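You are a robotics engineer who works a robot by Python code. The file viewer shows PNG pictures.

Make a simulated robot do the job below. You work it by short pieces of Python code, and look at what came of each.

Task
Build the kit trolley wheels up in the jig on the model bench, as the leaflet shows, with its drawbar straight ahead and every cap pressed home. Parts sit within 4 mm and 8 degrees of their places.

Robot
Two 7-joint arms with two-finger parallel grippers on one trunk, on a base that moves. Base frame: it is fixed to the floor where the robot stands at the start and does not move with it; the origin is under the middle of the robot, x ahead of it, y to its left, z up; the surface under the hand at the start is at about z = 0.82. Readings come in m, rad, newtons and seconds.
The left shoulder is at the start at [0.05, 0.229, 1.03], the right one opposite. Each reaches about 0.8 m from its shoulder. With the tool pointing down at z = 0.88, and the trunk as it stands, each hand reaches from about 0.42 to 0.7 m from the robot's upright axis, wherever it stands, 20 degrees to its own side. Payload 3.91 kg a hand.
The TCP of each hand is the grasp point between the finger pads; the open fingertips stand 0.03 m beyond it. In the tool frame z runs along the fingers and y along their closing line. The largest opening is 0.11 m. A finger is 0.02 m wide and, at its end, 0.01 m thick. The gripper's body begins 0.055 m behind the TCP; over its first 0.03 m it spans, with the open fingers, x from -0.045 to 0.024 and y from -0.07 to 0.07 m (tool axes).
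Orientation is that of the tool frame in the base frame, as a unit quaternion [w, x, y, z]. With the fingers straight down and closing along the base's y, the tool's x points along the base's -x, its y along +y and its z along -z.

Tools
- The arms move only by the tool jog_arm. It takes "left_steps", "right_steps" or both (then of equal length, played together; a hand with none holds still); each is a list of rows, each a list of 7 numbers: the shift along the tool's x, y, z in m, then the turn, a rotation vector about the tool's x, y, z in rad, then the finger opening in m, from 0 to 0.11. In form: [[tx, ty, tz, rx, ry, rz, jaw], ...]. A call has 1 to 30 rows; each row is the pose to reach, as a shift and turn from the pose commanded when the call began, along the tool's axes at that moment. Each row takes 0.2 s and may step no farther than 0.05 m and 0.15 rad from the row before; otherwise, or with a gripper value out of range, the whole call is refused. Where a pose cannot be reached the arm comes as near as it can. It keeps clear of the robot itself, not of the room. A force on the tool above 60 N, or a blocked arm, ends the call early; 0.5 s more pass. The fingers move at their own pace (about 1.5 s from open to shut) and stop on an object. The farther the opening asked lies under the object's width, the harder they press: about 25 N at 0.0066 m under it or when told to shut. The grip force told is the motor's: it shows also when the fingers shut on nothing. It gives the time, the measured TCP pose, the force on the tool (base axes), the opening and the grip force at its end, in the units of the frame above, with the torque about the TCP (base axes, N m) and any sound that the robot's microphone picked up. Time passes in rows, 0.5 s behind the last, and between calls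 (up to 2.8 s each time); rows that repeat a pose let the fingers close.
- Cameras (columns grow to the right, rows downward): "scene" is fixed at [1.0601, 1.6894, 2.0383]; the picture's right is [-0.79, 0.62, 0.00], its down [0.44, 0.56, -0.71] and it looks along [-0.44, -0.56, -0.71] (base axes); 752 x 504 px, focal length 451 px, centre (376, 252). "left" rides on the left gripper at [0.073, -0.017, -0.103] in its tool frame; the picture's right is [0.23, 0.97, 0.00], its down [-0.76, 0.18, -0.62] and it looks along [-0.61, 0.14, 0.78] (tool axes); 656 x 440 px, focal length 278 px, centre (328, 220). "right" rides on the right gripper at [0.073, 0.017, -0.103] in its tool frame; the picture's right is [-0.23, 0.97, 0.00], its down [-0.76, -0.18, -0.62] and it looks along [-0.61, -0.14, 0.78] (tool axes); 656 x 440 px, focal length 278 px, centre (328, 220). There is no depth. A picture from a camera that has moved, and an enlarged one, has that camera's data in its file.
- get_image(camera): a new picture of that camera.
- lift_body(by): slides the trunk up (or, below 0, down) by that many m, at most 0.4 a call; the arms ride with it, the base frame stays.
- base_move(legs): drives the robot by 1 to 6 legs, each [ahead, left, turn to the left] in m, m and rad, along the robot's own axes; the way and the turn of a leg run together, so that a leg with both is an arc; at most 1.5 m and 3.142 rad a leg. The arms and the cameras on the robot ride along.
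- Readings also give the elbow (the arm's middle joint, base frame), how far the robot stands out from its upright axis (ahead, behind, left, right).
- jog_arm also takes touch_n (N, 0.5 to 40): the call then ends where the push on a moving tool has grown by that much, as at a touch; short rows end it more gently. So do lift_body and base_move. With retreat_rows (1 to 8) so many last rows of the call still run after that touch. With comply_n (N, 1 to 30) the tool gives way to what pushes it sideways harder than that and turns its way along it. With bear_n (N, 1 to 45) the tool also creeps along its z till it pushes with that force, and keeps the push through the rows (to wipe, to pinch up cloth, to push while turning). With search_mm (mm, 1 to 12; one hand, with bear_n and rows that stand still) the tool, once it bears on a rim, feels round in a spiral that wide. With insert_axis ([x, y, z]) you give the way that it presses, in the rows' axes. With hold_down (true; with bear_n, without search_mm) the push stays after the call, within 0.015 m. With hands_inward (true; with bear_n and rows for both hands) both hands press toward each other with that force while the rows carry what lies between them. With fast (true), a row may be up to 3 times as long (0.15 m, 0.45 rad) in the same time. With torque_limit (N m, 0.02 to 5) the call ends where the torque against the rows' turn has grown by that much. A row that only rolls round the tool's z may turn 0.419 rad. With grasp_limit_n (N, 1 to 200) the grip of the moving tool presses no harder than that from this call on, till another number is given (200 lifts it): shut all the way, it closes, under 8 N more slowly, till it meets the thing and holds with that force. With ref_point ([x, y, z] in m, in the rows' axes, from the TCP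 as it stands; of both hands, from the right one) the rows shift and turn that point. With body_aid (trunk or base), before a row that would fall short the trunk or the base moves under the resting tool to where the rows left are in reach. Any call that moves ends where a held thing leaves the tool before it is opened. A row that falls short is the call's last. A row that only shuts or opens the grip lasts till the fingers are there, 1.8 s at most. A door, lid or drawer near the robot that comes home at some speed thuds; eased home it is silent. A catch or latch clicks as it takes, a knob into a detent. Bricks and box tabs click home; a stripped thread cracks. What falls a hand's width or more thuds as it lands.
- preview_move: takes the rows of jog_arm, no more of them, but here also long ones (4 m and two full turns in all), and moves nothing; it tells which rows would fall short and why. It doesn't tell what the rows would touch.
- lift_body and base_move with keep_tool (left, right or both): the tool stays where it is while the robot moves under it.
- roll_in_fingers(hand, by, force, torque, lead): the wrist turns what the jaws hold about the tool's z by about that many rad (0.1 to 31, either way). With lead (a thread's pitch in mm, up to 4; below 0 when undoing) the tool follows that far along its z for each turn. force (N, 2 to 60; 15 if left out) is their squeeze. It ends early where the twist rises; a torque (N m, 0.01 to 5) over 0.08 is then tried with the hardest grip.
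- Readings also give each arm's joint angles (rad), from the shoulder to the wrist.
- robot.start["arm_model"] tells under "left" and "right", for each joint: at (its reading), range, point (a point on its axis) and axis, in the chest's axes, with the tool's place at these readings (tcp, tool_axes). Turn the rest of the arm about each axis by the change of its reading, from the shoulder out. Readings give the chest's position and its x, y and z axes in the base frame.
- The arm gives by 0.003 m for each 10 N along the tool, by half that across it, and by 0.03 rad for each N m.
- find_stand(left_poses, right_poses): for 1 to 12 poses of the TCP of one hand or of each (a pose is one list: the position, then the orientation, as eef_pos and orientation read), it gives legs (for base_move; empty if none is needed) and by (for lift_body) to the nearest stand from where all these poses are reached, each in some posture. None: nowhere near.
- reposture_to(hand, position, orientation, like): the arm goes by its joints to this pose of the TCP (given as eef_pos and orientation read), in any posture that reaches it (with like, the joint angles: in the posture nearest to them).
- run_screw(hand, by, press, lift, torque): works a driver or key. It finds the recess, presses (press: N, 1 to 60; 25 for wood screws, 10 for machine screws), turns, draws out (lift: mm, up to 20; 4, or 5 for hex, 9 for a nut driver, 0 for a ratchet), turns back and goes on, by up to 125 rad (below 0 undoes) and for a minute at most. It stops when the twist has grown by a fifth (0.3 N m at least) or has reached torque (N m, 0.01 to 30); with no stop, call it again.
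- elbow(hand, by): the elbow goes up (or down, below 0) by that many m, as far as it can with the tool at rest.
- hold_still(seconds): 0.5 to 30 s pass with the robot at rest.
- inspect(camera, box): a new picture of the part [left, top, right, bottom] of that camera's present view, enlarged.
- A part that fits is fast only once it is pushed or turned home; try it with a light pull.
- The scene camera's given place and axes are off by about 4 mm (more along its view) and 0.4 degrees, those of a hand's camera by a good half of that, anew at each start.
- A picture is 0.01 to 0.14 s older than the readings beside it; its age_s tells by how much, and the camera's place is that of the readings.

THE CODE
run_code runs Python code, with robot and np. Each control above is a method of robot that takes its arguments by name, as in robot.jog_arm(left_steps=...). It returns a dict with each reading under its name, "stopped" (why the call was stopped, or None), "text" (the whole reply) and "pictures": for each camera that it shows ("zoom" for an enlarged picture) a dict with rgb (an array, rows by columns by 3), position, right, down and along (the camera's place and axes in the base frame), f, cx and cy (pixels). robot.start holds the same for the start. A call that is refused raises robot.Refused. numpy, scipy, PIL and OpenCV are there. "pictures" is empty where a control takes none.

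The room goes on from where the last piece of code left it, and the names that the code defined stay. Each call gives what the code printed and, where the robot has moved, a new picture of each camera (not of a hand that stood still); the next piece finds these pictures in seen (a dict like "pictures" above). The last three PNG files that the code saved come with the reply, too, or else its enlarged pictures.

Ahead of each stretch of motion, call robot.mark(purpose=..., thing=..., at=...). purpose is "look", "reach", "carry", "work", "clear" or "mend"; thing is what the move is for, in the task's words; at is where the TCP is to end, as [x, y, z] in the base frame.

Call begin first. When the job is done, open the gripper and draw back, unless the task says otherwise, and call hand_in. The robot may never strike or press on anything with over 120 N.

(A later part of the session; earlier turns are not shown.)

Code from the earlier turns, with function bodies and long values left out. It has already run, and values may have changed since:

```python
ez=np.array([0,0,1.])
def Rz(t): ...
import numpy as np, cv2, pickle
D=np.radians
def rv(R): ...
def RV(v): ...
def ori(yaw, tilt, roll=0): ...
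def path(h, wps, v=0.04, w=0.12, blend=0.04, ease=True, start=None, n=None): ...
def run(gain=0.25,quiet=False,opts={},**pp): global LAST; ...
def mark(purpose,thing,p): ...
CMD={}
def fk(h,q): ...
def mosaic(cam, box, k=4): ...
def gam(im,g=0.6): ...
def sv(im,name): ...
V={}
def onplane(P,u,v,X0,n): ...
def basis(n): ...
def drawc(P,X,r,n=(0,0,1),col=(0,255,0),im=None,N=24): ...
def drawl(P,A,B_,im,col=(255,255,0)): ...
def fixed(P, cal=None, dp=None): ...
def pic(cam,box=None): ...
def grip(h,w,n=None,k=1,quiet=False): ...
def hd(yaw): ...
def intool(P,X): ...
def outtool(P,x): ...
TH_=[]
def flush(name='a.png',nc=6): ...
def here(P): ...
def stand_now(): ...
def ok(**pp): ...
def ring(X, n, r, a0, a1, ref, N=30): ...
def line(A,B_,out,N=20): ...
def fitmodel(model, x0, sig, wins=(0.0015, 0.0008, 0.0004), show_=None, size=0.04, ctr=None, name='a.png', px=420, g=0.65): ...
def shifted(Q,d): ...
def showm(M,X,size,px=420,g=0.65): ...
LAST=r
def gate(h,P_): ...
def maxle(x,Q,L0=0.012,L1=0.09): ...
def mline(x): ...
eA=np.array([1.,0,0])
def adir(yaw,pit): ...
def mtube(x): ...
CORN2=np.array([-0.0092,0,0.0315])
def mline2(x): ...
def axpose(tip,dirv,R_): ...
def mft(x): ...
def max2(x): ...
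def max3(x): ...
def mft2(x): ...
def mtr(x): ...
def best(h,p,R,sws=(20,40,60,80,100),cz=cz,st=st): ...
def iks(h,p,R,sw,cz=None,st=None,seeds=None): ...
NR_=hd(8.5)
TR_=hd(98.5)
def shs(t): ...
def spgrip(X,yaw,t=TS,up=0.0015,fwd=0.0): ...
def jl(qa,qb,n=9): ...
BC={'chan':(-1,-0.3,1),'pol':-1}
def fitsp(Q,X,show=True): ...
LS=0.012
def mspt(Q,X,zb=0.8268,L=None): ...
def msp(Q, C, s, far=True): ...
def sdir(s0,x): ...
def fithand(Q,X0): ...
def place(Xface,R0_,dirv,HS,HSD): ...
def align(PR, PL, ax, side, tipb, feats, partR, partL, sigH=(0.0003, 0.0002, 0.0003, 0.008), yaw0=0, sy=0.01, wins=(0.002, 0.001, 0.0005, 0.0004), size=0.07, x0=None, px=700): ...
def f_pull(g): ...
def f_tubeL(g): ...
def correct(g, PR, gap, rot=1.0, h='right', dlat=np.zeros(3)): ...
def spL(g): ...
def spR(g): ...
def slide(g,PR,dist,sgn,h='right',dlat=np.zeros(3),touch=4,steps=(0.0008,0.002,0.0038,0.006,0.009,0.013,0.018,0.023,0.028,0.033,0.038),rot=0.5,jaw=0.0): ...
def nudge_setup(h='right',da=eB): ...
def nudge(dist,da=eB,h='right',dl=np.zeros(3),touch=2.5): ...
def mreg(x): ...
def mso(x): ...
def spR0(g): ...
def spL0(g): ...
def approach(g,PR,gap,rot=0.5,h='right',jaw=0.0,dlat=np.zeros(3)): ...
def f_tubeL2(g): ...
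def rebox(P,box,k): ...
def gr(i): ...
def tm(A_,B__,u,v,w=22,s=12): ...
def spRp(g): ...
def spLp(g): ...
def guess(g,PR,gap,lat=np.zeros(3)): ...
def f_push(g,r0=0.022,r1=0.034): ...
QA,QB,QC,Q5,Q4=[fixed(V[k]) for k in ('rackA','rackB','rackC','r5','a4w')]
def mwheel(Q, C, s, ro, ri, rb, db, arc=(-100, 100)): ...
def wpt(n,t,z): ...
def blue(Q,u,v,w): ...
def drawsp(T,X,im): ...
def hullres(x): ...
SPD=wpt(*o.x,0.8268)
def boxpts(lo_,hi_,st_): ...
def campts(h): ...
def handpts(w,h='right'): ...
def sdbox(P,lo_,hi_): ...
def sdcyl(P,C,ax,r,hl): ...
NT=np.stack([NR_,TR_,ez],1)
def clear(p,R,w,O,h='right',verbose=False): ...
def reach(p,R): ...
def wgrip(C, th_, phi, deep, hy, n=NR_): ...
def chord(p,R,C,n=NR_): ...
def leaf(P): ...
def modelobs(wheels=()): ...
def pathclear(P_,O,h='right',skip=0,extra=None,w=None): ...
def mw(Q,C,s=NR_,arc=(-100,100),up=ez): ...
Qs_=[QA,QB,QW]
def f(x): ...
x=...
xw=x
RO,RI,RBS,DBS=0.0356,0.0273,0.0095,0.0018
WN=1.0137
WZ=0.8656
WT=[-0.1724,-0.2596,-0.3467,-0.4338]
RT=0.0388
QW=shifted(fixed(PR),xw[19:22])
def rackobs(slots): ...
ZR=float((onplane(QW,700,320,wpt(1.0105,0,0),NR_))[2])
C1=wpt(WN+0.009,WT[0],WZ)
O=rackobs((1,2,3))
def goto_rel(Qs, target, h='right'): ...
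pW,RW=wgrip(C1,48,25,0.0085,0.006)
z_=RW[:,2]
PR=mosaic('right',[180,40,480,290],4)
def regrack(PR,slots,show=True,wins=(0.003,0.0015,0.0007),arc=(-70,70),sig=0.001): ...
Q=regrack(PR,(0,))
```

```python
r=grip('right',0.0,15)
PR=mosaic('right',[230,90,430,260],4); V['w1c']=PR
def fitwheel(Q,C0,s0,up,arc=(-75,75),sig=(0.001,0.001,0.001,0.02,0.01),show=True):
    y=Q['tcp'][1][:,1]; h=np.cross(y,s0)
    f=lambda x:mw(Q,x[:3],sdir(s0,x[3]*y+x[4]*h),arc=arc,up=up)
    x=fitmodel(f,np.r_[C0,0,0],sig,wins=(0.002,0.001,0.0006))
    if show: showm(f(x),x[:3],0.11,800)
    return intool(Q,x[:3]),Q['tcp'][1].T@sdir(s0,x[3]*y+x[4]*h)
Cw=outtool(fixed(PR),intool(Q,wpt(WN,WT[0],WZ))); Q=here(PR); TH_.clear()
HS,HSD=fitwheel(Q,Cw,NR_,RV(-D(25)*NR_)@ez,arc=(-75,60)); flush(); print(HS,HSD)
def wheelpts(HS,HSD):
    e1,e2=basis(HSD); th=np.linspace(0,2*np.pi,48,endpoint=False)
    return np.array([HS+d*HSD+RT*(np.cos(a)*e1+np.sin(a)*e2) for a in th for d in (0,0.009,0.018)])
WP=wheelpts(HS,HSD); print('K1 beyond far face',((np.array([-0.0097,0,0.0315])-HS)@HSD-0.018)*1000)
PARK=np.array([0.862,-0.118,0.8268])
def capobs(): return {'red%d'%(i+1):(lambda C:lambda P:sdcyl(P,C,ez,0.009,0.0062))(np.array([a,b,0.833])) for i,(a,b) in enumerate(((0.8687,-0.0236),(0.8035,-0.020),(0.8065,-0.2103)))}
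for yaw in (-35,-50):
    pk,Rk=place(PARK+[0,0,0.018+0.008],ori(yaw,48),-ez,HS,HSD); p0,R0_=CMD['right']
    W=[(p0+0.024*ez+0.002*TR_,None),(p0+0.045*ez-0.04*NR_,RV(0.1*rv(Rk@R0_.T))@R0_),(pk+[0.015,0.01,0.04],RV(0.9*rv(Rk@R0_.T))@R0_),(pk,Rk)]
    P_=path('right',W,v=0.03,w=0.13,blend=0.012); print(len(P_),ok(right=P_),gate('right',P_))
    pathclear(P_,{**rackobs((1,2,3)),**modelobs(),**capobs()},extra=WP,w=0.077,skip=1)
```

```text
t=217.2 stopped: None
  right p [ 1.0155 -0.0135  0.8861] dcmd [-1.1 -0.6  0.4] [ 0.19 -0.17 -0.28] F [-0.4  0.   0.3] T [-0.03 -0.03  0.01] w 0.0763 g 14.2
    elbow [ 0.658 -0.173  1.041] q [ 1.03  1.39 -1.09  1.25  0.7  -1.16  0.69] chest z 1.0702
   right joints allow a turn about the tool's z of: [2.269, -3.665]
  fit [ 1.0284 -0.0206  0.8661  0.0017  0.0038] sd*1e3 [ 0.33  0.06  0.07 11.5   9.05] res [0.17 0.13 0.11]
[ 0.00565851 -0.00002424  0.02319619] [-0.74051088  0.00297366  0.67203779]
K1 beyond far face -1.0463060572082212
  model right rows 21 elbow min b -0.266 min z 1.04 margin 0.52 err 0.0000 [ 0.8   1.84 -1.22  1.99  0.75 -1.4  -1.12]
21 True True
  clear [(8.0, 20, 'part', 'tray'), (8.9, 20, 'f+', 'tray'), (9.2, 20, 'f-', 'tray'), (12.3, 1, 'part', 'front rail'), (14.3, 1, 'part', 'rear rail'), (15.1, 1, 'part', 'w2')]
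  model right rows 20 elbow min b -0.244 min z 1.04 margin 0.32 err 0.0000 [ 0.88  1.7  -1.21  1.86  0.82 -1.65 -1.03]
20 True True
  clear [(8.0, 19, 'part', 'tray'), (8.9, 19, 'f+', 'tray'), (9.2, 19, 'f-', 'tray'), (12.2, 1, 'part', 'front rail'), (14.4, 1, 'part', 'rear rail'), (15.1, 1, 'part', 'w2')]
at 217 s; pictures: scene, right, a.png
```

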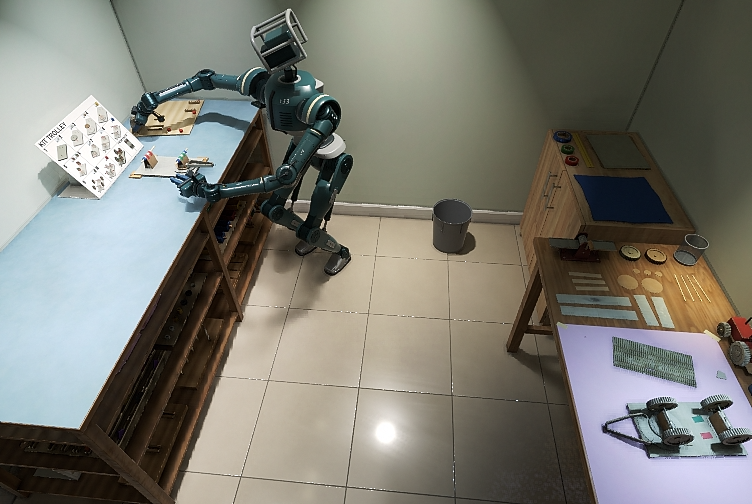

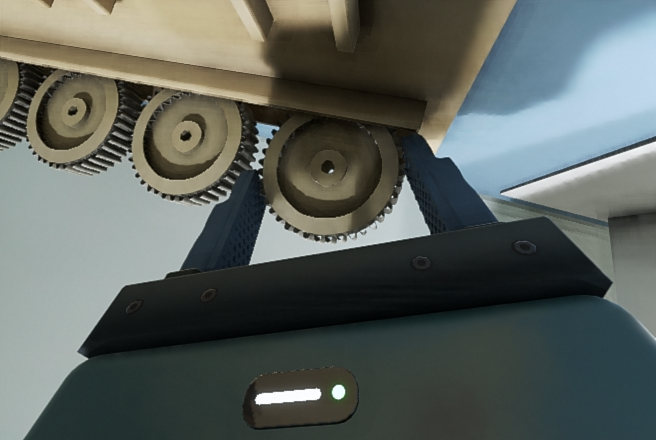

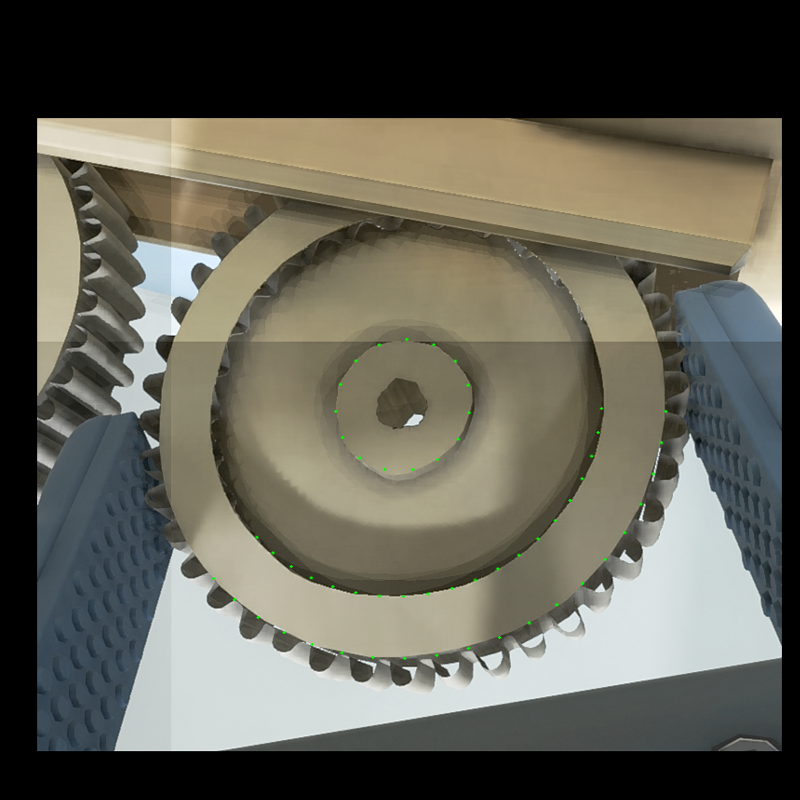

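```python
YP=-40
pk,Rk=place(PARK+[0,0,0.018+0.008],ori(YP,48),-ez,HS,HSD); p0,R0_=CMD['right']
W=[(p0+0.028*ez+0.002*TR_,None),(p0+0.048*ez-0.04*NR_,RV(0.1*rv(Rk@R0_.T))@R0_),(pk+[0.015,0.01,0.04],RV(0.9*rv(Rk@R0_.T))@R0_),(pk,Rk)]
P_=[(p0+0.004*ez,R0_,0.0)]+path('right',W,v=0.028,w=0.13,blend=0.010); good=ok(right=P_) and gate('right',P_)
pathclear(P_,{**rackobs((1,2,3)),**modelobs(),**capobs()},extra=WP,w=0.077,skip=0)
if good:
    mark('carry','wheel',pk-0.008*ez); r=run(gain=0,right=P_)
    PR=mosaic('right',[230,90,430,260],4); V['w1d']=PR; Q=here(PR); TH_.clear()
    HS2,HSD2=fitwheel(Q,outtool(Q,HS),Q['tcp'][1]@HSD,hd(YP),arc=(0,350)); flush(); print(HS2,HSD2,outtool(Q,HS2))
```

```text
model right rows 22 elbow min b -0.259 min z 1.04 margin 0.47 err 0.0000 [ 0.83  1.8  -1.22  1.96  0.78 -1.49 -1.09]
  clear [(1.3, 0, 'part', 'rear rail'), (3.0, 0, 'part', 'front rail'), (4.2, 0, 'f+', 'front rail'), (4.5, 0, 'part', 'tray'), (5.4, 0, 'f-', 'w2'), (8.9, 21, 'f+', 'tray')]
t=222.0 stopped: None
  right p [ 0.847  -0.1069  0.8648] dcmd [ 1.1 -2.4  0.6] [0.02 0.05 0.19] F [-0.1 -0.2  0.1] T [ 0.03 -0.04  0.01] w 0.0763 g 14.4
    elbow [ 0.602 -0.258  1.112] q [ 0.79  1.81 -1.18  1.95  0.79 -1.47 -1.1 ] chest z 1.0656
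   right joints allow a turn about the tool's z of: [4.189, -1.92]
  fit [ 0.8632 -0.1181  0.8528 -0.0092 -0.0009] sd*1e3 [0.08 0.07 0.26 7.35 7.19] res [0.14 0.18 0.17]
[ 0.00534976 -0.00012545  0.02348846] [-0.7466404   0.00388776  0.66521651] [ 0.8632226  -0.11811606  0.85281628]
at 222 s; pictures: scene, right, a.png
```

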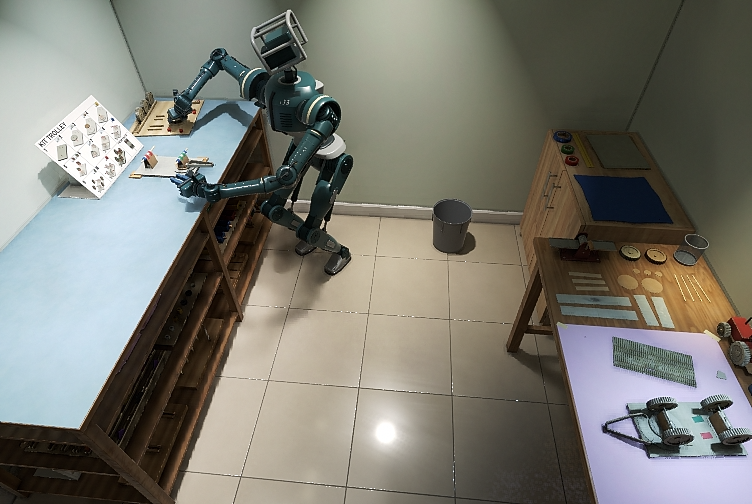

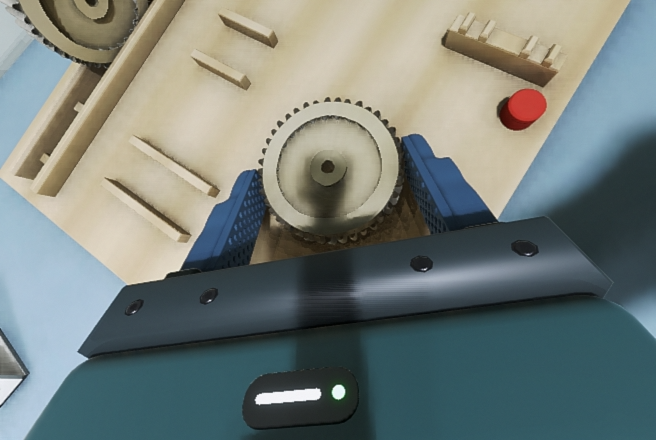

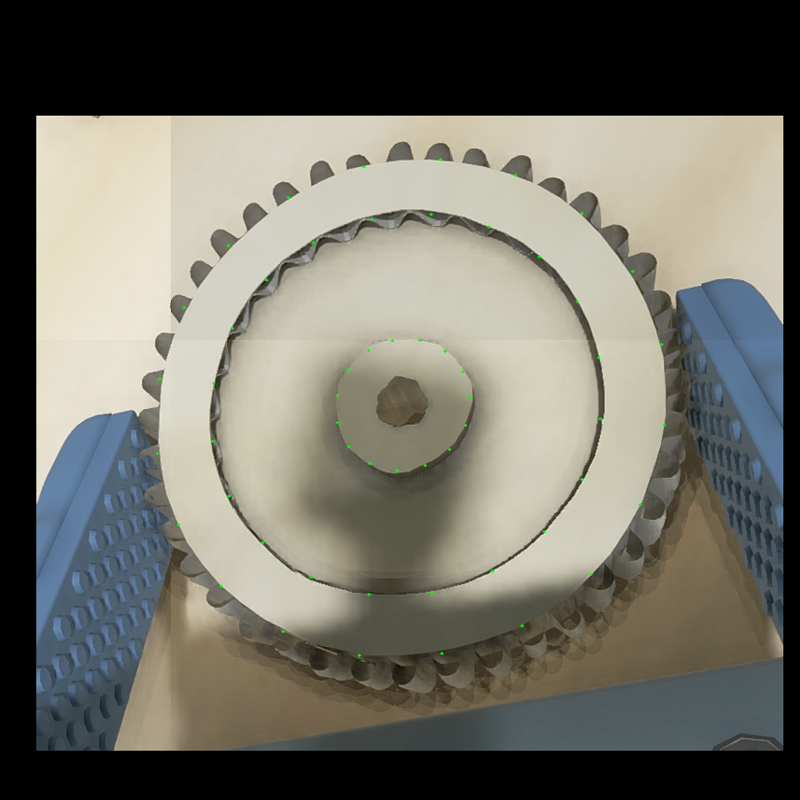

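```python
p0,R0_=CMD['right']
r=run(gain=0,opts={'touch_n':2.5},right=[(p0-s*ez,R0_,0.0) for s in (0.002,0.0045,0.006,0.007,0.008,0.009,0.010)])
PR=pic('right'); Q=here(PR); p0,R0_=CMD['right']; print('wheel top',outtool(Q,HS2)); PARKED=outtool(Q,HS2); V['w1e']=PR
mark('clear','wheel',p0+0.04*ez); r=grip('right',0.086,quiet=True)
C2=wpt(WN+0.009,WT[1],WZ); pW,RW=wgrip(C2,48,25,0.012,0.006); hW=pW-0.038*RW[:,2]
W=[(p0+0.045*ez,None,0.086),(hW-0.035*RW[:,2]+0.005*ez,RV(0.93*rv(RW@R0_.T))@R0_,0.082),(hW,RW,0.082)]
P_=path('right',W,v=0.035,w=0.13,blend=0.015); good=ok(right=P_) and gate('right',P_)
parkobs={'parked':lambda P:sdcyl(P,np.r_[PARKED[:2],0.8358],ez,RT,0.009)}
c=pathclear(P_,{**rackobs((1,2,3)),**modelobs(),**capobs(),**parkobs})
clear(pW,RW,0.082,{**rackobs((2,3)),**parkobs,'D':lambda P:sdcyl(P,SPD+0.006*ez,ez,0.0075,0.006)},verbose=True)
if good and c>3:
    mark('reach','wheel',pW); r=run(gain=0,right=P_)
    PR=mosaic('right',[180,20,480,280],4); V['w2a']=PR; TH_.clear(); QW=regrack(PR,(1,),arc=(-100,100)); flush(); print(np.round((QW['tcp'][0]-pW)@RW*1000,1))
```

```text
t=224.1 stopped: stopped in row 7 (right hand): the force on the tool changed by as much as was asked; the commanded pose now lies on the row's line, as far along as the tool got
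  right p [ 0.847  -0.1051  0.8576] dcmd [-0.  -0.3  2.9] [-0.15 -0.33 -0.18] F [0.2 0.4 1. ] T [-0.   -0.04 -0.02] w 0.0763 g 14.4
    elbow [ 0.602 -0.254  1.11 ] q [ 0.78  1.8  -1.18  1.94  0.78 -1.47 -1.08] chest z 1.0656
   right joints allow a turn about the tool's z of: [4.189, -1.92] | stopped in row 7 (right hand): the force on the tool changed by as much as was asked; the commanded pose now lies on the row's line, as far along as the tool got
wheel top [ 0.86237694 -0.11800494  0.84474493]
  model right rows 21 elbow min b -0.264 min z 1.07 margin 0.48 err 0.0000 [ 1.05  1.62 -1.17  1.37  0.84 -1.08  0.63]
  clear [(4.2, 0, 'f+', 'parked'), (4.2, 0, 'f-', 'parked'), (12.3, 0, 'f+', 'tray'), (13.0, 0, 'f-', 'tray'), (14.2, 20, 'f+', 'w2'), (14.2, 20, 'f-', 'w2')]
    [(np.float64(2.7), 'f-', 'w3'), (np.float64(3.7), 'f+', 'front rail'), (np.float64(5.5), 'f+', 'rear rail'), (np.float64(36.1), 'f-', 'front rail')]
t=229.6 stopped: None
  right p [ 1.0088 -0.0904  0.9129] dcmd [2.7 0.2 1.6] [-0.29  0.35  0.27] F [ 0.   0.6 -0.3] T [0.03 0.04 0.  ] w 0.0825 g 0.0
    elbow [ 0.631 -0.224  1.072] q [ 0.99  1.61 -1.11  1.34  0.84 -1.08  0.61] chest z 1.0657
   right joints allow a turn about the tool's z of: [2.269, -3.491]
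  fit [-0.0002 -0.001   0.0003] sd*1e3 [0.17 0.06 0.08] res [0.14 0.21 0.15 0.14]
[ -0.7   1.  -36.3]
at 230 s; pictures: scene, right, a.png
```

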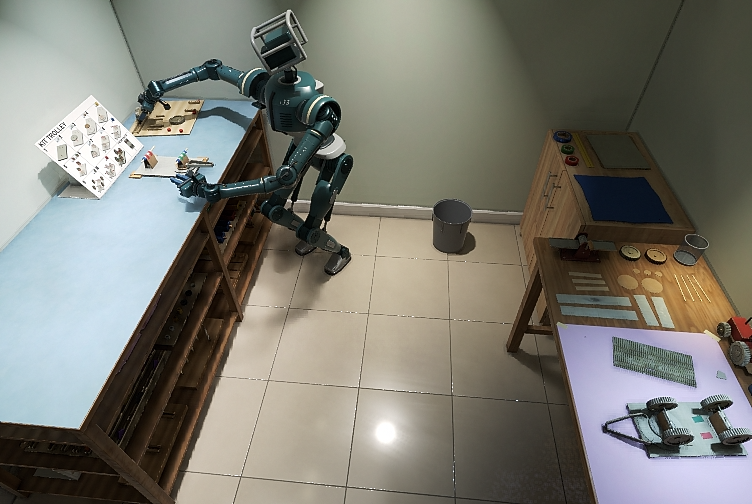

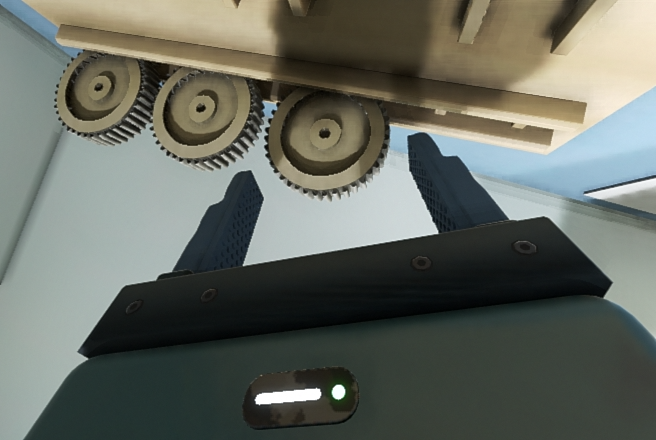

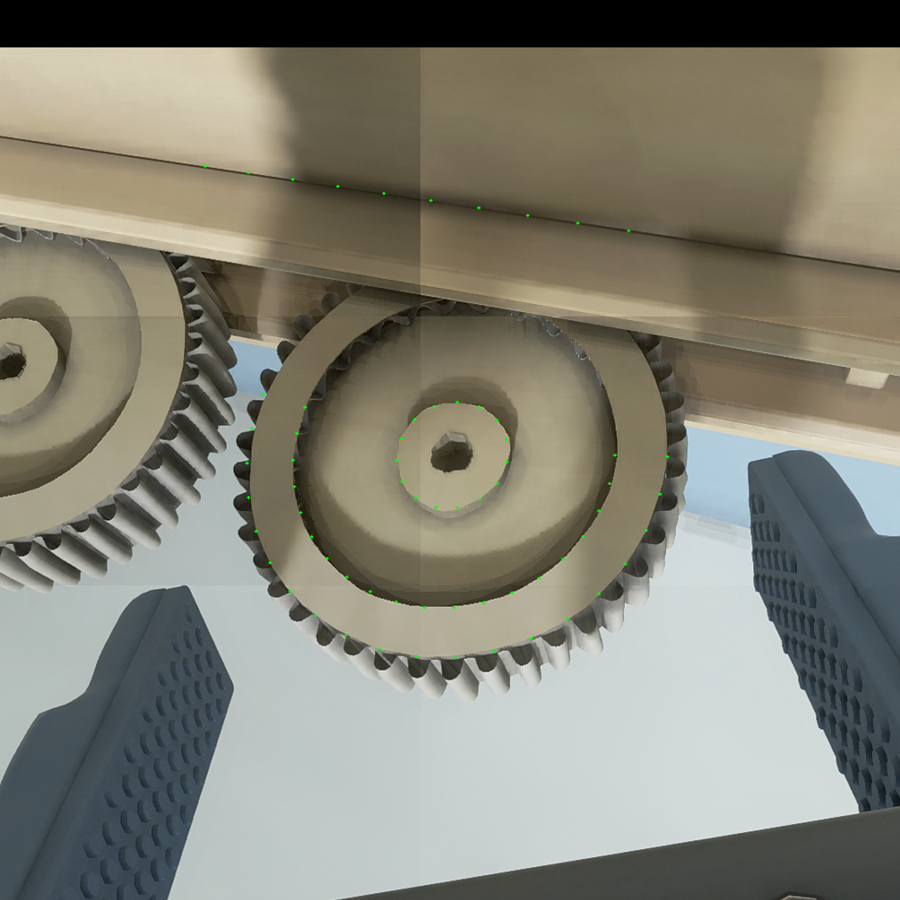

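```python
def wheel_in(QW,pW,RW,i,O,jaw=0.082):
    global PR
    CMD['right']=[QW['tcp'][0].copy(),QW['tcp'][1].copy()]; z_=RW[:,2]; d0=-(CMD['right'][0]-pW)@z_
    r=run(gain=0,opts={'touch_n':4},right=[(pW-s*z_,RW,jaw) for s in (d0-0.004,0.026,0.021,0.016,0.011,0.007,0.0035,0.001,0)])
    PR=mosaic('right',[180,40,480,290],4); TH_.clear(); Q=regrack(PR,(i,)); flush()
    print('off (tool axes)',np.round((Q['tcp'][0]-pW)@RW*1000,1),'chord',np.round(chord(*Q['tcp'],wpt(WN+0.009,WT[i],WZ)),1)); clear(*Q['tcp'],jaw,O,verbose=True)
    return Q
Q=wheel_in(QW,pW,RW,1,rackobs((2,3)))
```

```text
t=232.0 stopped: None
  right p [ 1.0326 -0.0978  0.8887] dcmd [-0.5  0.8  3. ] [ 0.04 -0.13 -0.34] F [0.3 0.7 0.5] T [0.01 0.01 0.01] w 0.0825 g 0.0
    elbow [ 0.637 -0.209  1.059] q [ 0.97  1.54 -1.12  1.18  0.84 -0.98  0.58] chest z 1.0656
   right joints allow a turn about the tool's z of: [2.443, -3.491]
  fit [ 0.0002 -0.0009 -0.0014] sd*1e3 [0.13 0.05 0.05] res [0.14 0.12 0.11 0.17]
off (tool axes) [ 0.3  0.6 -2. ] chord [-8.   2.3]
    [(np.float64(3.5), 'f+', 'front rail'), (np.float64(4.1), 'f-', 'w3'), (np.float64(7.1), 'f+', 'rear rail'), (np.float64(36.3), 'f+', 'small rails')]
at 232 s; pictures: scene, right, a.png
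```

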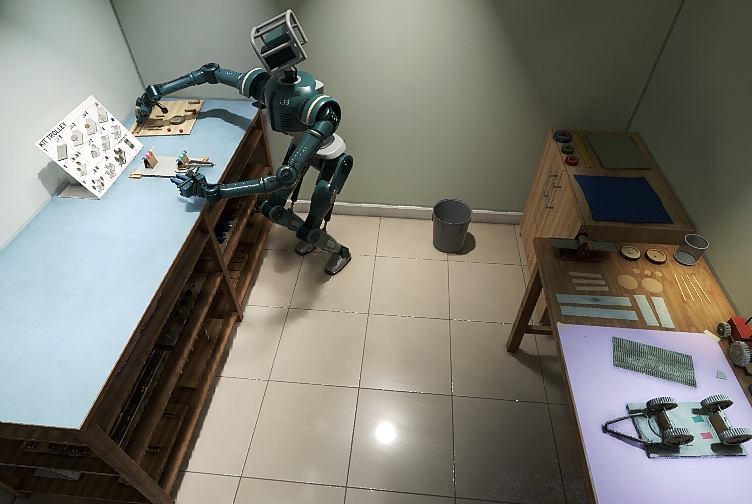

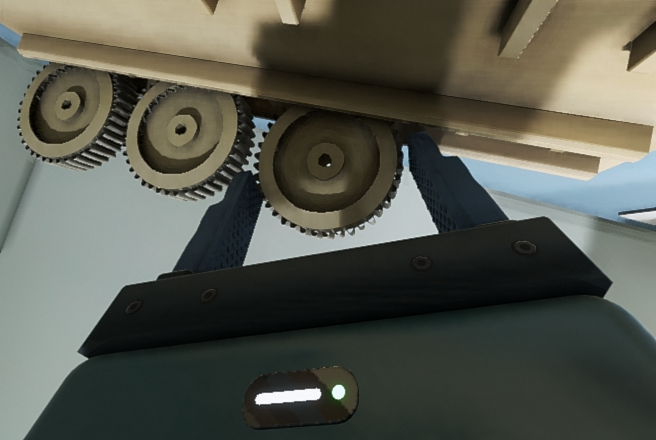

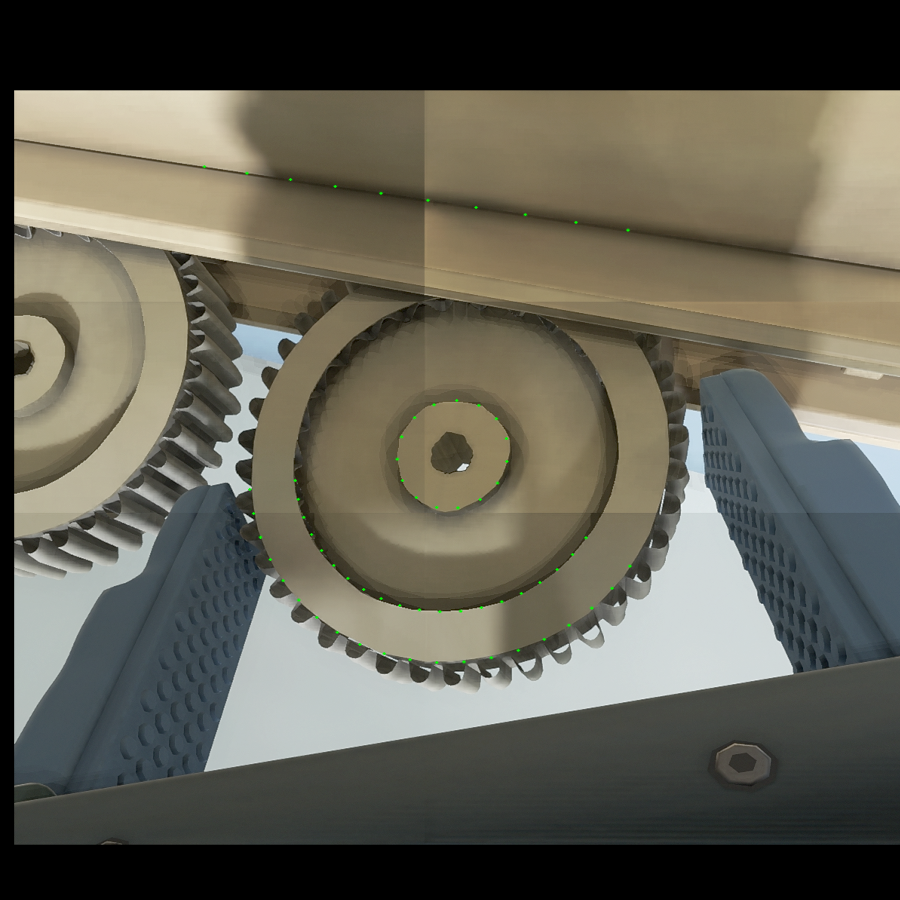

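```python
CMD['right']=[Q['tcp'][0].copy(),Q['tcp'][1].copy()]; p0,R0_=CMD['right']; p1=p0+0.002*R0_[:,2]-0.0005*R0_[:,1]
r=run(gain=0,opts={'grasp_limit_n':15},right=[(p1,R0_,0.082),(p1,R0_,0.0)])
p2=p1+(WT[0]-WT[1])*TR_-0.0003*NR_
mark('carry','wheel',p2)
P_=path('right',[(p1+0.0145*ez,None),(p2+0.0145*ez,None),(p2+0.004*ez,None)],v=0.016,blend=0.004)
print(np.round([(p-p1)@NT for p,R,j in P_],4))
r=run(gain=0,right=P_)
PR=mosaic('right',[100,40,480,290],4); V['w2c']=PR
Q0=fixed(PR)
def f(x):
    Q=shifted(Q0,x[:3]); return mw(Q,wpt(*x[3:6]),arc=(-70,60))+[(Q,line(wpt(1.0069,WT[0]+0.02,0.8268),wpt(1.0069,WT[0]-0.06,0.8268),-NR_),{}),(Q,line(wpt(1.0069,-0.1300,0.828),wpt(1.0069,-0.1300,0.838),TR_),{})][:1]
x=fitmodel(f,[0,0,0,WN,WT[0],WZ+0.004],[0.0007]*3+[0.003]*3,wins=(0.003,0.0015,0.0007)); TH_.clear(); showm(f(x),wpt(WN,-0.2,WZ),0.22,1100); flush()
```

```text
t=232.9 stopped: None
  right p [ 1.0337 -0.0988  0.8865] dcmd [ 0.9 -0.2  1. ] [-0.09  0.1  -0.09] F [-0.9  0.2  0.5] T [ 0.01  0.01 -0.04] w 0.0764 g 13.6
    elbow [ 0.641 -0.209  1.06 ] q [ 0.97  1.54 -1.12  1.18  0.85 -0.98  0.58] chest z 1.0656
   right joints allow a turn about the tool's z of: [2.443, -3.491]
[[ 0.     -0.      0.0046]
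 [-0.      0.0011  0.0134]
 [-0.      0.0139  0.0145]
 [-0.0001  0.0277  0.0145]
 [-0.0001  0.0416  0.0145]
 [-0.0002  0.0555  0.0145]
 [-0.0002  0.0693  0.0145]
 [-0.0003  0.0832  0.0145]
 [-0.0003  0.0872  0.0086]
 [-0.0003  0.0872  0.004 ]]
t=235.3 stopped: None
  right p [ 1.0208 -0.0125  0.8889] dcmd [ 1.2 -0.1 -0.6] [ 0.11 -0.03  0.01] F [-0.5  0.2 -0.4] T [0.   0.03 0.01] w 0.0764 g 13.6
    elbow [ 0.66 -0.17  1.04] q [ 1.12  1.39 -1.17  1.22  0.72 -1.16  0.67] chest z 1.0652
   right joints allow a turn about the tool's z of: [2.443, -3.665]
  fit [-0.0011 -0.0002 -0.0017  1.0131 -0.1724  0.8694] sd*1e3 [0.57 0.68 0.38 0.63 0.69 0.38] res [0.15 0.13 0.1  0.04]
at 235 s; pictures: scene, right, a.png
```

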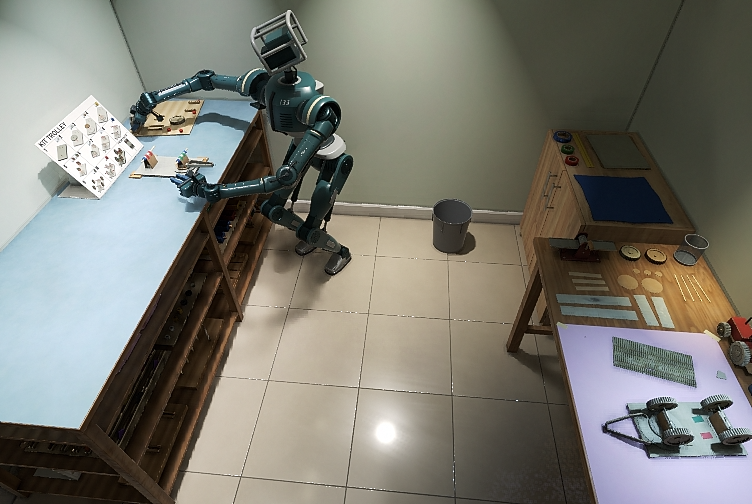

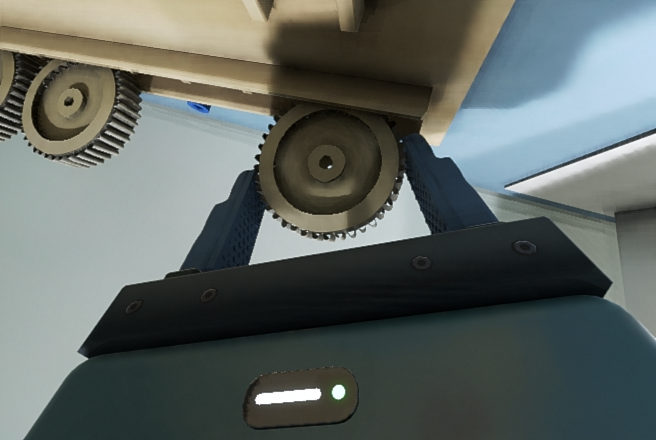

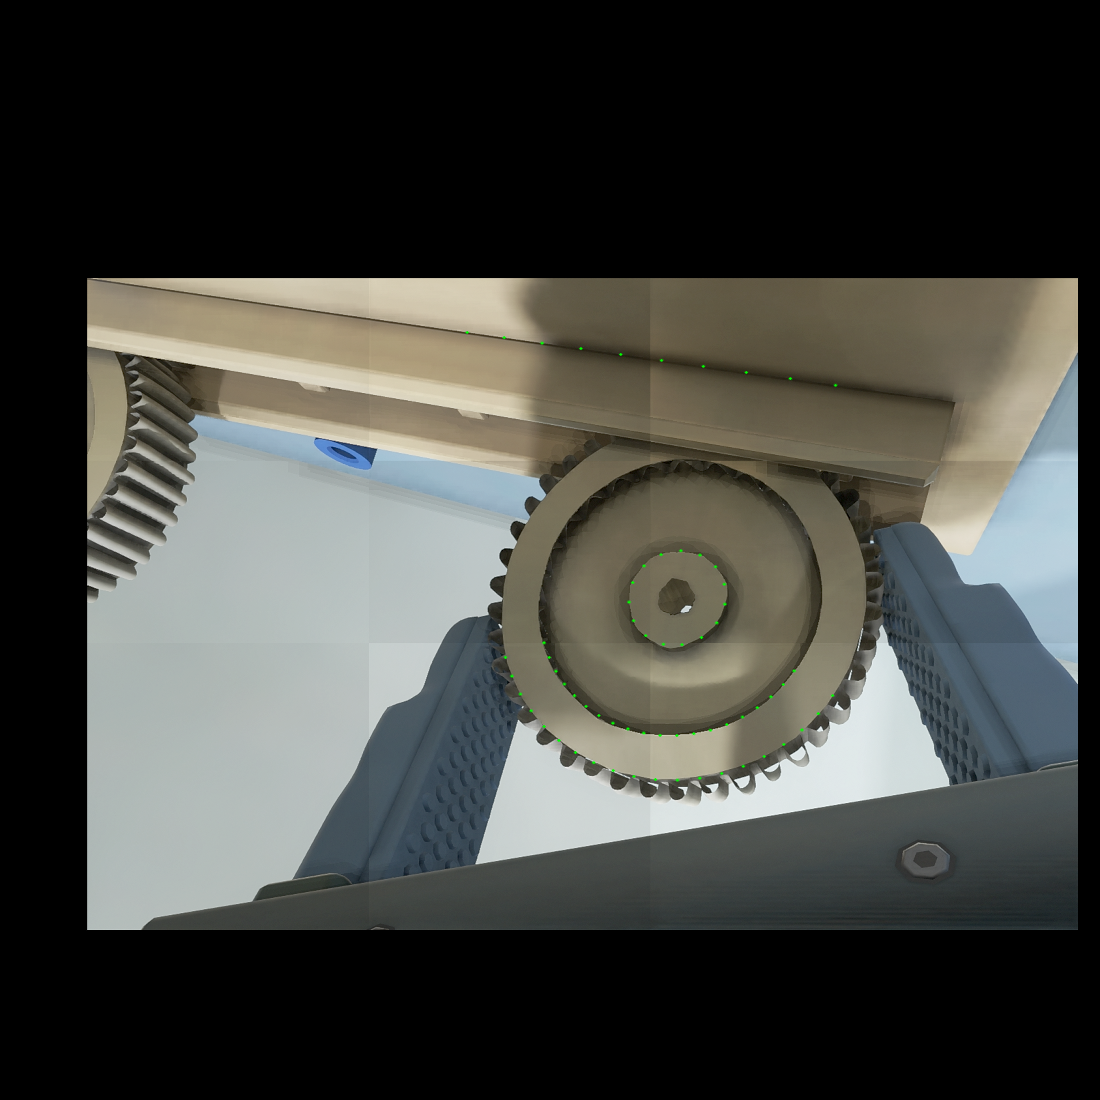

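```python
Q=here(PR); p0,R0_=CMD['right']
r=run(gain=0,opts={'touch_n':2.5},right=[(p0-s*ez+0.001*NR_*min(1,s/0.002),R0_,0.0) for s in (0.0015,0.0028,0.0038,0.0046)])
here(pic('right')); p0,R0_=CMD['right']
mark('clear','wheel',p0-0.05*R0_[:,2]); r=grip('right',0.084,quiet=True)
O=rackobs((0,2,3)); res=[]
for yaw in range(-10,5,2):
    for t in (34,36,38,40):
        for fwd,up in ((0.002,0.002),(0,0.0035),(0.002,0.0035),(0.004,0.002),(0.003,0.003)):
            p,R=spgrip(SPD,yaw,t,up,fwd); p=p+0.001*hd(yaw+90)
            res.append((clear(p,R,0.020,O),yaw,t,fwd,up,round(reach(p,R),3)))
res.sort(reverse=True)
for x in res[:8]: print(np.round(x,4),end=''); p,R=spgrip(SPD,x[1],x[2],x[4],x[3]); clear(p+0.001*hd(x[1]+90),R,0.020,O,verbose=True)
for t in (34,36,38):
    p,R=spgrip(SPD,-4,t,0.003,0.003); q,e,el,m=iks('right',p,R,-100,seeds=[[1.0,1.3,-1.3,0.6,1.0,-0.6,-2.2]]); print(t,round(e,4),np.round(q,2))
```

```text
t=236.7 stopped: stopped in row 4 (right hand): the force on the tool changed by as much as was asked; the commanded pose now lies on the row's line, as far along as the tool got
  right p [ 1.0212 -0.0135  0.8877] dcmd [-0.  -1.2  1.5] [ 0.03 -0.1   0.03] F [0.6 0.3 0.5] T [-0.03 -0.01  0.02] w 0.0764 g 13.3
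    elbow [ 0.66  -0.165  1.038] q [ 1.11  1.38 -1.17  1.22  0.72 -1.15  0.67] chest z 1.0652
   right joints allow a turn about the tool's z of: [2.443, -3.665] | stopped in row 4 (right hand): the force on the tool changed by as much as was asked; the commanded pose now lies on the row's line, as far along as the tool got
[ 0.0021 -4.     34.      0.003   0.003   0.599 ]    [(np.float64(2.1), 'f+', 'w3'), (np.float64(2.2), 'f+', 'rear rail'), (np.float64(5.1), 'body', 'w1'), (np.float64(7.9), 'f-', 'rear rail')]
[ 0.002 -4.    34.     0.004  0.002  0.6  ]    [(np.float64(2.0), 'f+', 'w3'), (np.float64(2.6), 'f+', 'rear rail'), (np.float64(4.5), 'body', 'w1'), (np.float64(8.2), 'f-', 'rear rail')]
[ 0.002 -4.    36.     0.004  0.002  0.594]    [(np.float64(2.0), 'f+', 'rear rail'), (np.float64(2.2), 'f+', 'w3'), (np.float64(3.8), 'body', 'w1'), (np.float64(7.5), 'f-', 'rear rail')]
[ 0.0019 -4.     34.      0.002   0.0035  0.598 ]    [(np.float64(1.9), 'f+', 'rear rail'), (np.float64(2.0), 'f+', 'w3'), (np.float64(5.7), 'body', 'w1'), (np.float64(7.4), 'f-', 'rear rail')]
[ 0.0018 -6.     34.      0.004   0.002   0.6   ]    [(np.float64(1.8), 'body', 'w1'), (np.float64(2.1), 'f+', 'rear rail'), (np.float64(2.5), 'f+', 'w3'), (np.float64(8.6), 'f-', 'rear rail')]
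[ 0.0017 -6.     34.      0.003   0.003   0.599 ]    [(np.float64(1.7), 'f+', 'rear rail'), (np.float64(2.5), 'f+', 'w3'), (np.float64(2.9), 'body', 'w1'), (np.float64(8.3), 'f-', 'rear rail')]
[ 0.0017 -2.     38.      0.004   0.002   0.589 ]    [(np.float64(1.7), 'f+', 'w3'), (np.float64(1.8), 'f+', 'rear rail'), (np.float64(6.0), 'body', 'w1'), (np.float64(6.4), 'f-', 'rear rail')]
[ 0.0017 -2.     34.      0.002   0.0035  0.599 ]    [(np.float64(1.7), 'f+', 'w3'), (np.float64(2.3), 'f+', 'rear rail'), (np.float64(7.0), 'f-', 'rear rail'), (np.float64(8.1), 'body', 'w1')]
34 0.0 [ 1.45  1.32 -1.64  0.53  1.55 -0.87 -2.84]
36 0.0 [ 1.43  1.37 -1.62  0.62  1.49 -0.84 -2.77]
38 0.0 [ 1.39  1.4  -1.59  0.7   1.44 -0.8  -2.71]
at 237 s; pictures: scene, right
```

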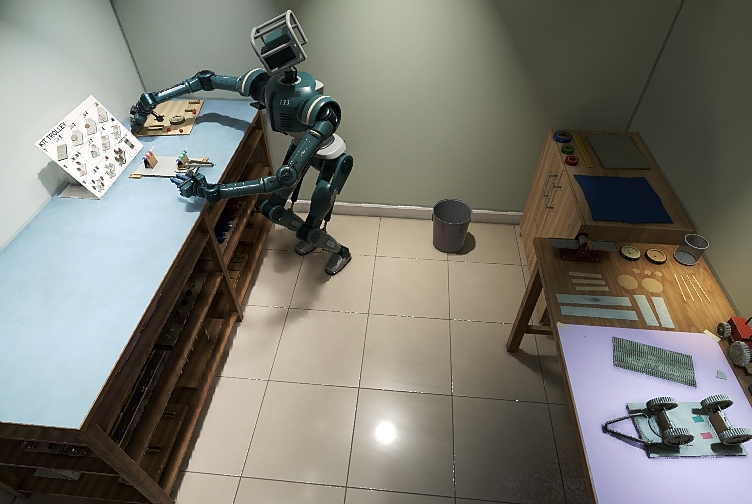

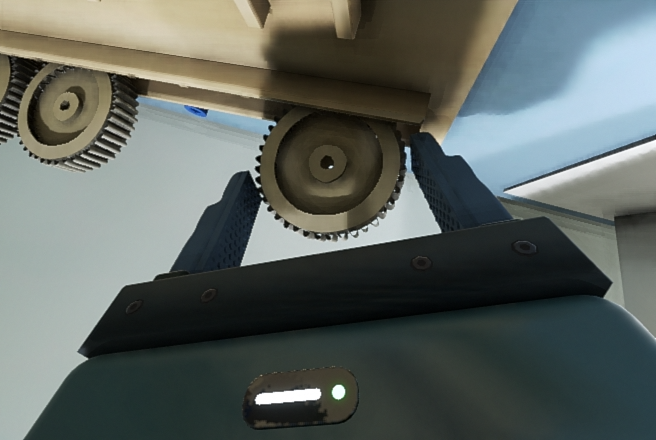

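```python
YD,TD=-4,36
pD,RDg=spgrip(SPD,YD,TD,0.0025,0.0035); pD=pD+0.001*hd(YD+90); hD=pD-0.04*RDg[:,2]+0.004*hd(YD+90)
qa=np.array(LAST['right_joint angles']); qb=np.array([1.1,1.4,-1.35,0.7,1.3,-0.75,-2.6]); st=stand_now()
def Rq(q): return Rz(D(st[2]))@fk('right',q)[1]
p0,R0_=CMD['right']
W=[(p0-0.04*R0_[:,2],None,0.084),(np.array([0.975,-0.05,0.945]),Rq(qa+(qb-qa)*0.33),0.021),(np.array([0.985,-0.095,0.955]),Rq(qa+(qb-qa)*0.66),0.021),(hD-0.045*RDg[:,2],RDg,0.021),(hD,RDg,0.021)]
P_=path('right',W,v=0.03,w=0.14,blend=0.012); P_[2]=(P_[2][0],P_[2][1],0.084)
good=ok(right=P_) and gate('right',P_); print(len(P_),good,[round(j,3) for _,_,j in P_[:6]])
Oall={**rackobs((0,2,3)),**modelobs(),**capobs(),**parkobs}
pathclear(P_,Oall); pathclear(P_[:10],Oall,w=0.084); pathclear(P_[:10],Oall,w=0.06,skip=3)
print(np.round([np.linalg.norm(rv(b[1]@a[1].T)) for a,b in zip(P_,P_[1:])],2))
```

```text
model right rows 25 elbow min b -0.238 min z 1.04 margin 0.37 err 0.0000 [ 1.13  1.49 -1.13  0.89  1.25 -0.98 -2.63]
25 True [0.084, 0.084, 0.084, 0.021, 0.021, 0.021]
  clear [(2.8, 0, 'f+', 'w1'), (3.6, 0, 'f-', 'w1'), (5.8, 0, 'f+', 'front rail'), (9.1, 24, 'f+', 'w3'), (12.9, 0, 'body', 'leaflet'), (13.7, 0, 'f+', 'rear rail')]
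  clear [(2.8, 0, 'f+', 'w1'), (3.6, 0, 'f-', 'w1'), (5.8, 0, 'f+', 'front rail'), (12.9, 0, 'body', 'leaflet'), (13.7, 0, 'f+', 'rear rail'), (16.8, 0, 'f+', 'tray')]
  clear [(15.4, 3, 'f+', 'w1'), (18.3, 3, 'f-', 'w1'), (26.3, 3, 'body', 'leaflet'), (40.3, 3, 'f+', 'front rail'), (41.3, 4, 'f+', 'small rails'), (46.8, 3, 'f+', 'tray')]
[0.   0.09 0.14 0.14 0.14 0.14 0.14 0.14 0.14 0.14 0.14 0.14 0.14 0.14 0.13 0.14 0.14 0.14 0.14 0.14 0.14 0.07 0.   0.  ]
at 237 s; pictures: scene
```

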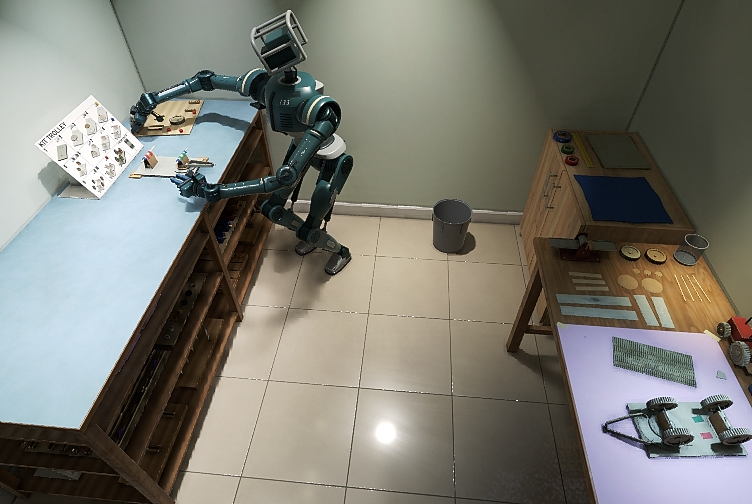

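```python
for i in (3,4): P_[i]=(P_[i][0],P_[i][1],0.084)
mark('reach','blue spacer',pD); r=run(gain=0,right=P_)
PR=mosaic('right',[200,60,480,260],4); V['sD1']=PR; Q=here(PR); TH_.clear(); XD=fitsp(Q,SPD); print(np.round(XD@NT,4))
im=gam(PR['rgb'],0.7)
drawc(Q,wpt(WN,WT[2],WZ),RO,NR_,im=im,N=60); drawc(Q,wpt(WN,WT[0],WZ),RO,NR_,im=im,N=60)
for n_,z_ in ((1.0069,0.8268),(1.0380,ZR),(1.0335,ZR)): drawl(Q,wpt(n_,-0.23,z_),wpt(n_,-0.30,z_),im)
sv(im,'a.png')
```

```text
t=242.9 stopped: None
  right p [ 1.05   -0.121   0.8943] dcmd [-0.3 -0.8  1.7] [0.04 0.05 0.04] F [0.5 0.1 0. ] T [0.04 0.01 0.02] w 0.0207 g 0.1
    elbow [ 0.647 -0.192  1.052] q [ 1.06  1.48 -1.04  0.86  1.24 -0.99 -2.66] chest z 1.0652
   right joints allow a turn about the tool's z of: [5.585, -0.349]
  fit [ 1.081  -0.1262] sd*1e3 [0.04 0.05] res [0.07 0.1  0.15]
[ 1.0504 -0.2846  0.8268]
at 243 s; pictures: scene, right, a.png
```

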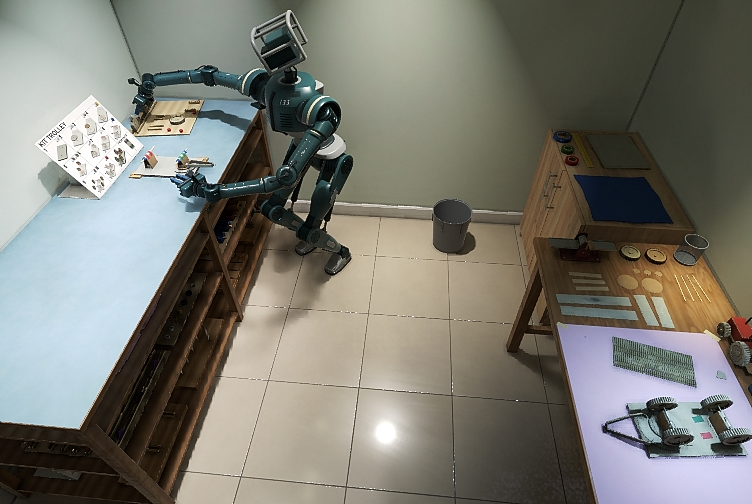

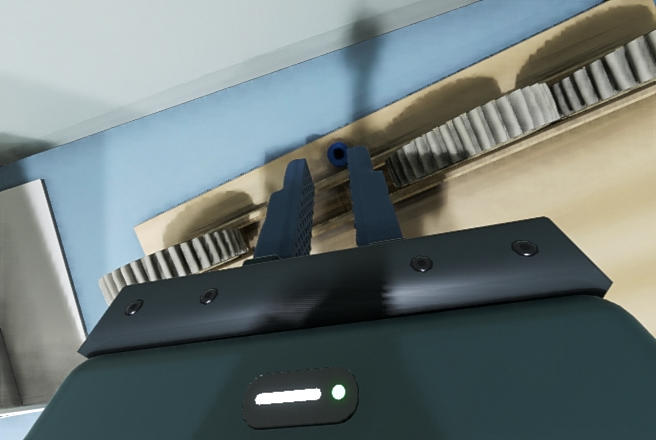

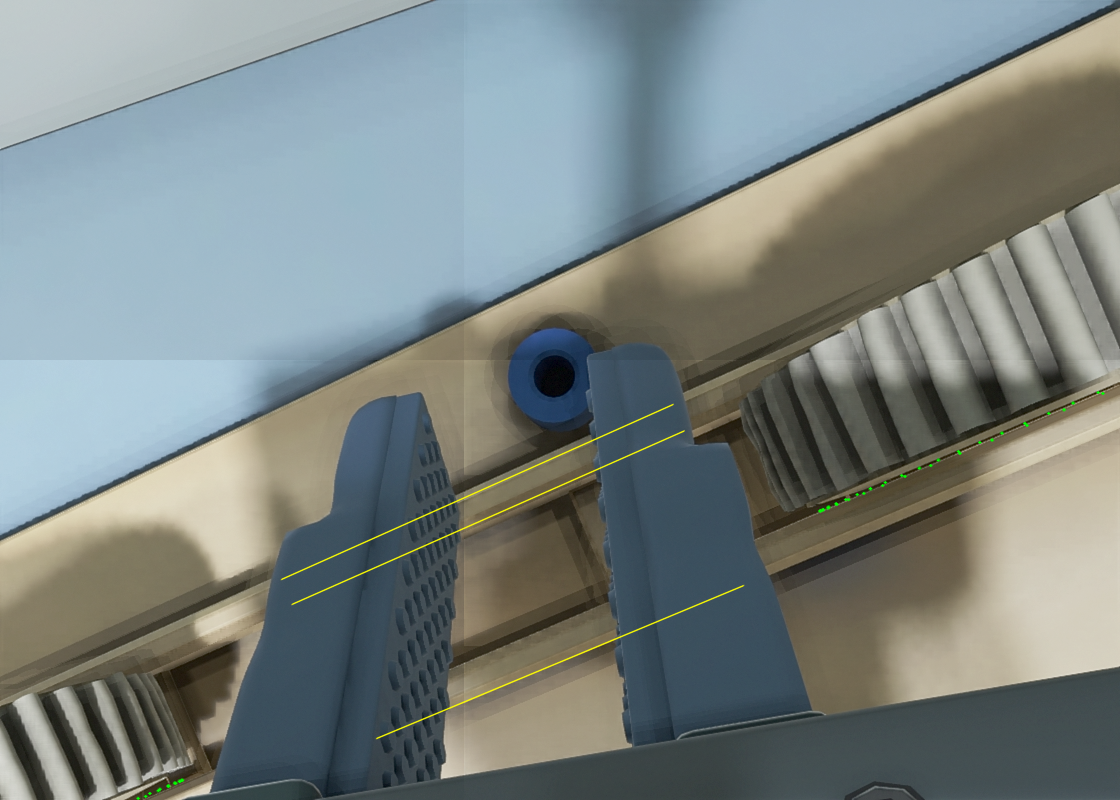

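```python
pD,RDg=spgrip(XD,YD,TD,0.0025,0.004); pD=pD+0.0008*hd(YD+90); z_=RDg[:,2]; yl=hd(YD+90)
print(np.round((CMD['right'][0]-pD)@RDg*1000,1))
P_=[(pD-s*z_+o*yl+o*0.5*hd(YD),RDg,0.0205) for s,o in ((0.037,0.002),(0.032,0.001),(0.027,0.0005),(0.022,0),(0.017,0),(0.012,0),(0.008,0),(0.004,0),(0.0015,0),(0,0))]
print(ok(right=P_))
r=run(gain=0,opts={'touch_n':3},right=P_)
PR=mosaic('right',[250,100,420,240],5); V['sD2']=PR; Q=fixed(PR); TH_.clear()
def mspt2(Q,X,zb):
    C=np.array([X[0],X[1],zb+LS]); return [(Q,ring(C,ez,0.0075,-10,190,hd(YD),24),BC),(Q,ring(C,ez,0.0043,0,350,eA,24),{}),(Q,ring(C-0.001*ez,ez,0.0033,0,350,eA,24),{})]
x=fitmodel(lambda x:mspt2(Q,x,x[2]),XD,[0.003,0.003,0.001],wins=(0.002,0.001,0.0004)); showm(mspt2(Q,x,x[2]),x+[0,0,0.006],0.08,800); flush()
cn=outtool(Q,CORN2); e=np.array([(cn-x)@hd(YD),(cn-x)@yl,(cn-x)[2]]); print('corner rel spacer',np.round(e*1000,1))
```

```text
[  0.4  -3.4 -40. ]
True
t=245.2 stopped: None
  right p [ 1.0729 -0.1237  0.8622] dcmd [-1.1  1.2  2. ] [0.04 0.05 0.04] F [-0.1  0.1  0.3] T [0.01 0.02 0.01] w 0.0207 g 0.0
    elbow [ 0.665 -0.154  1.033] q [ 1.09  1.33 -1.01  0.59  1.25 -0.92 -2.81] chest z 1.0652
   right joints allow a turn about the tool's z of: [5.76, -0.175]
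  fit [ 1.0804 -0.1273  0.8271] sd*1e3 [0.06 0.08 0.6 ] res [0.03 0.09 0.08]
corner rel spacer [3.5 2.7 3.5]
at 245 s; pictures: scene, right, a.png
```

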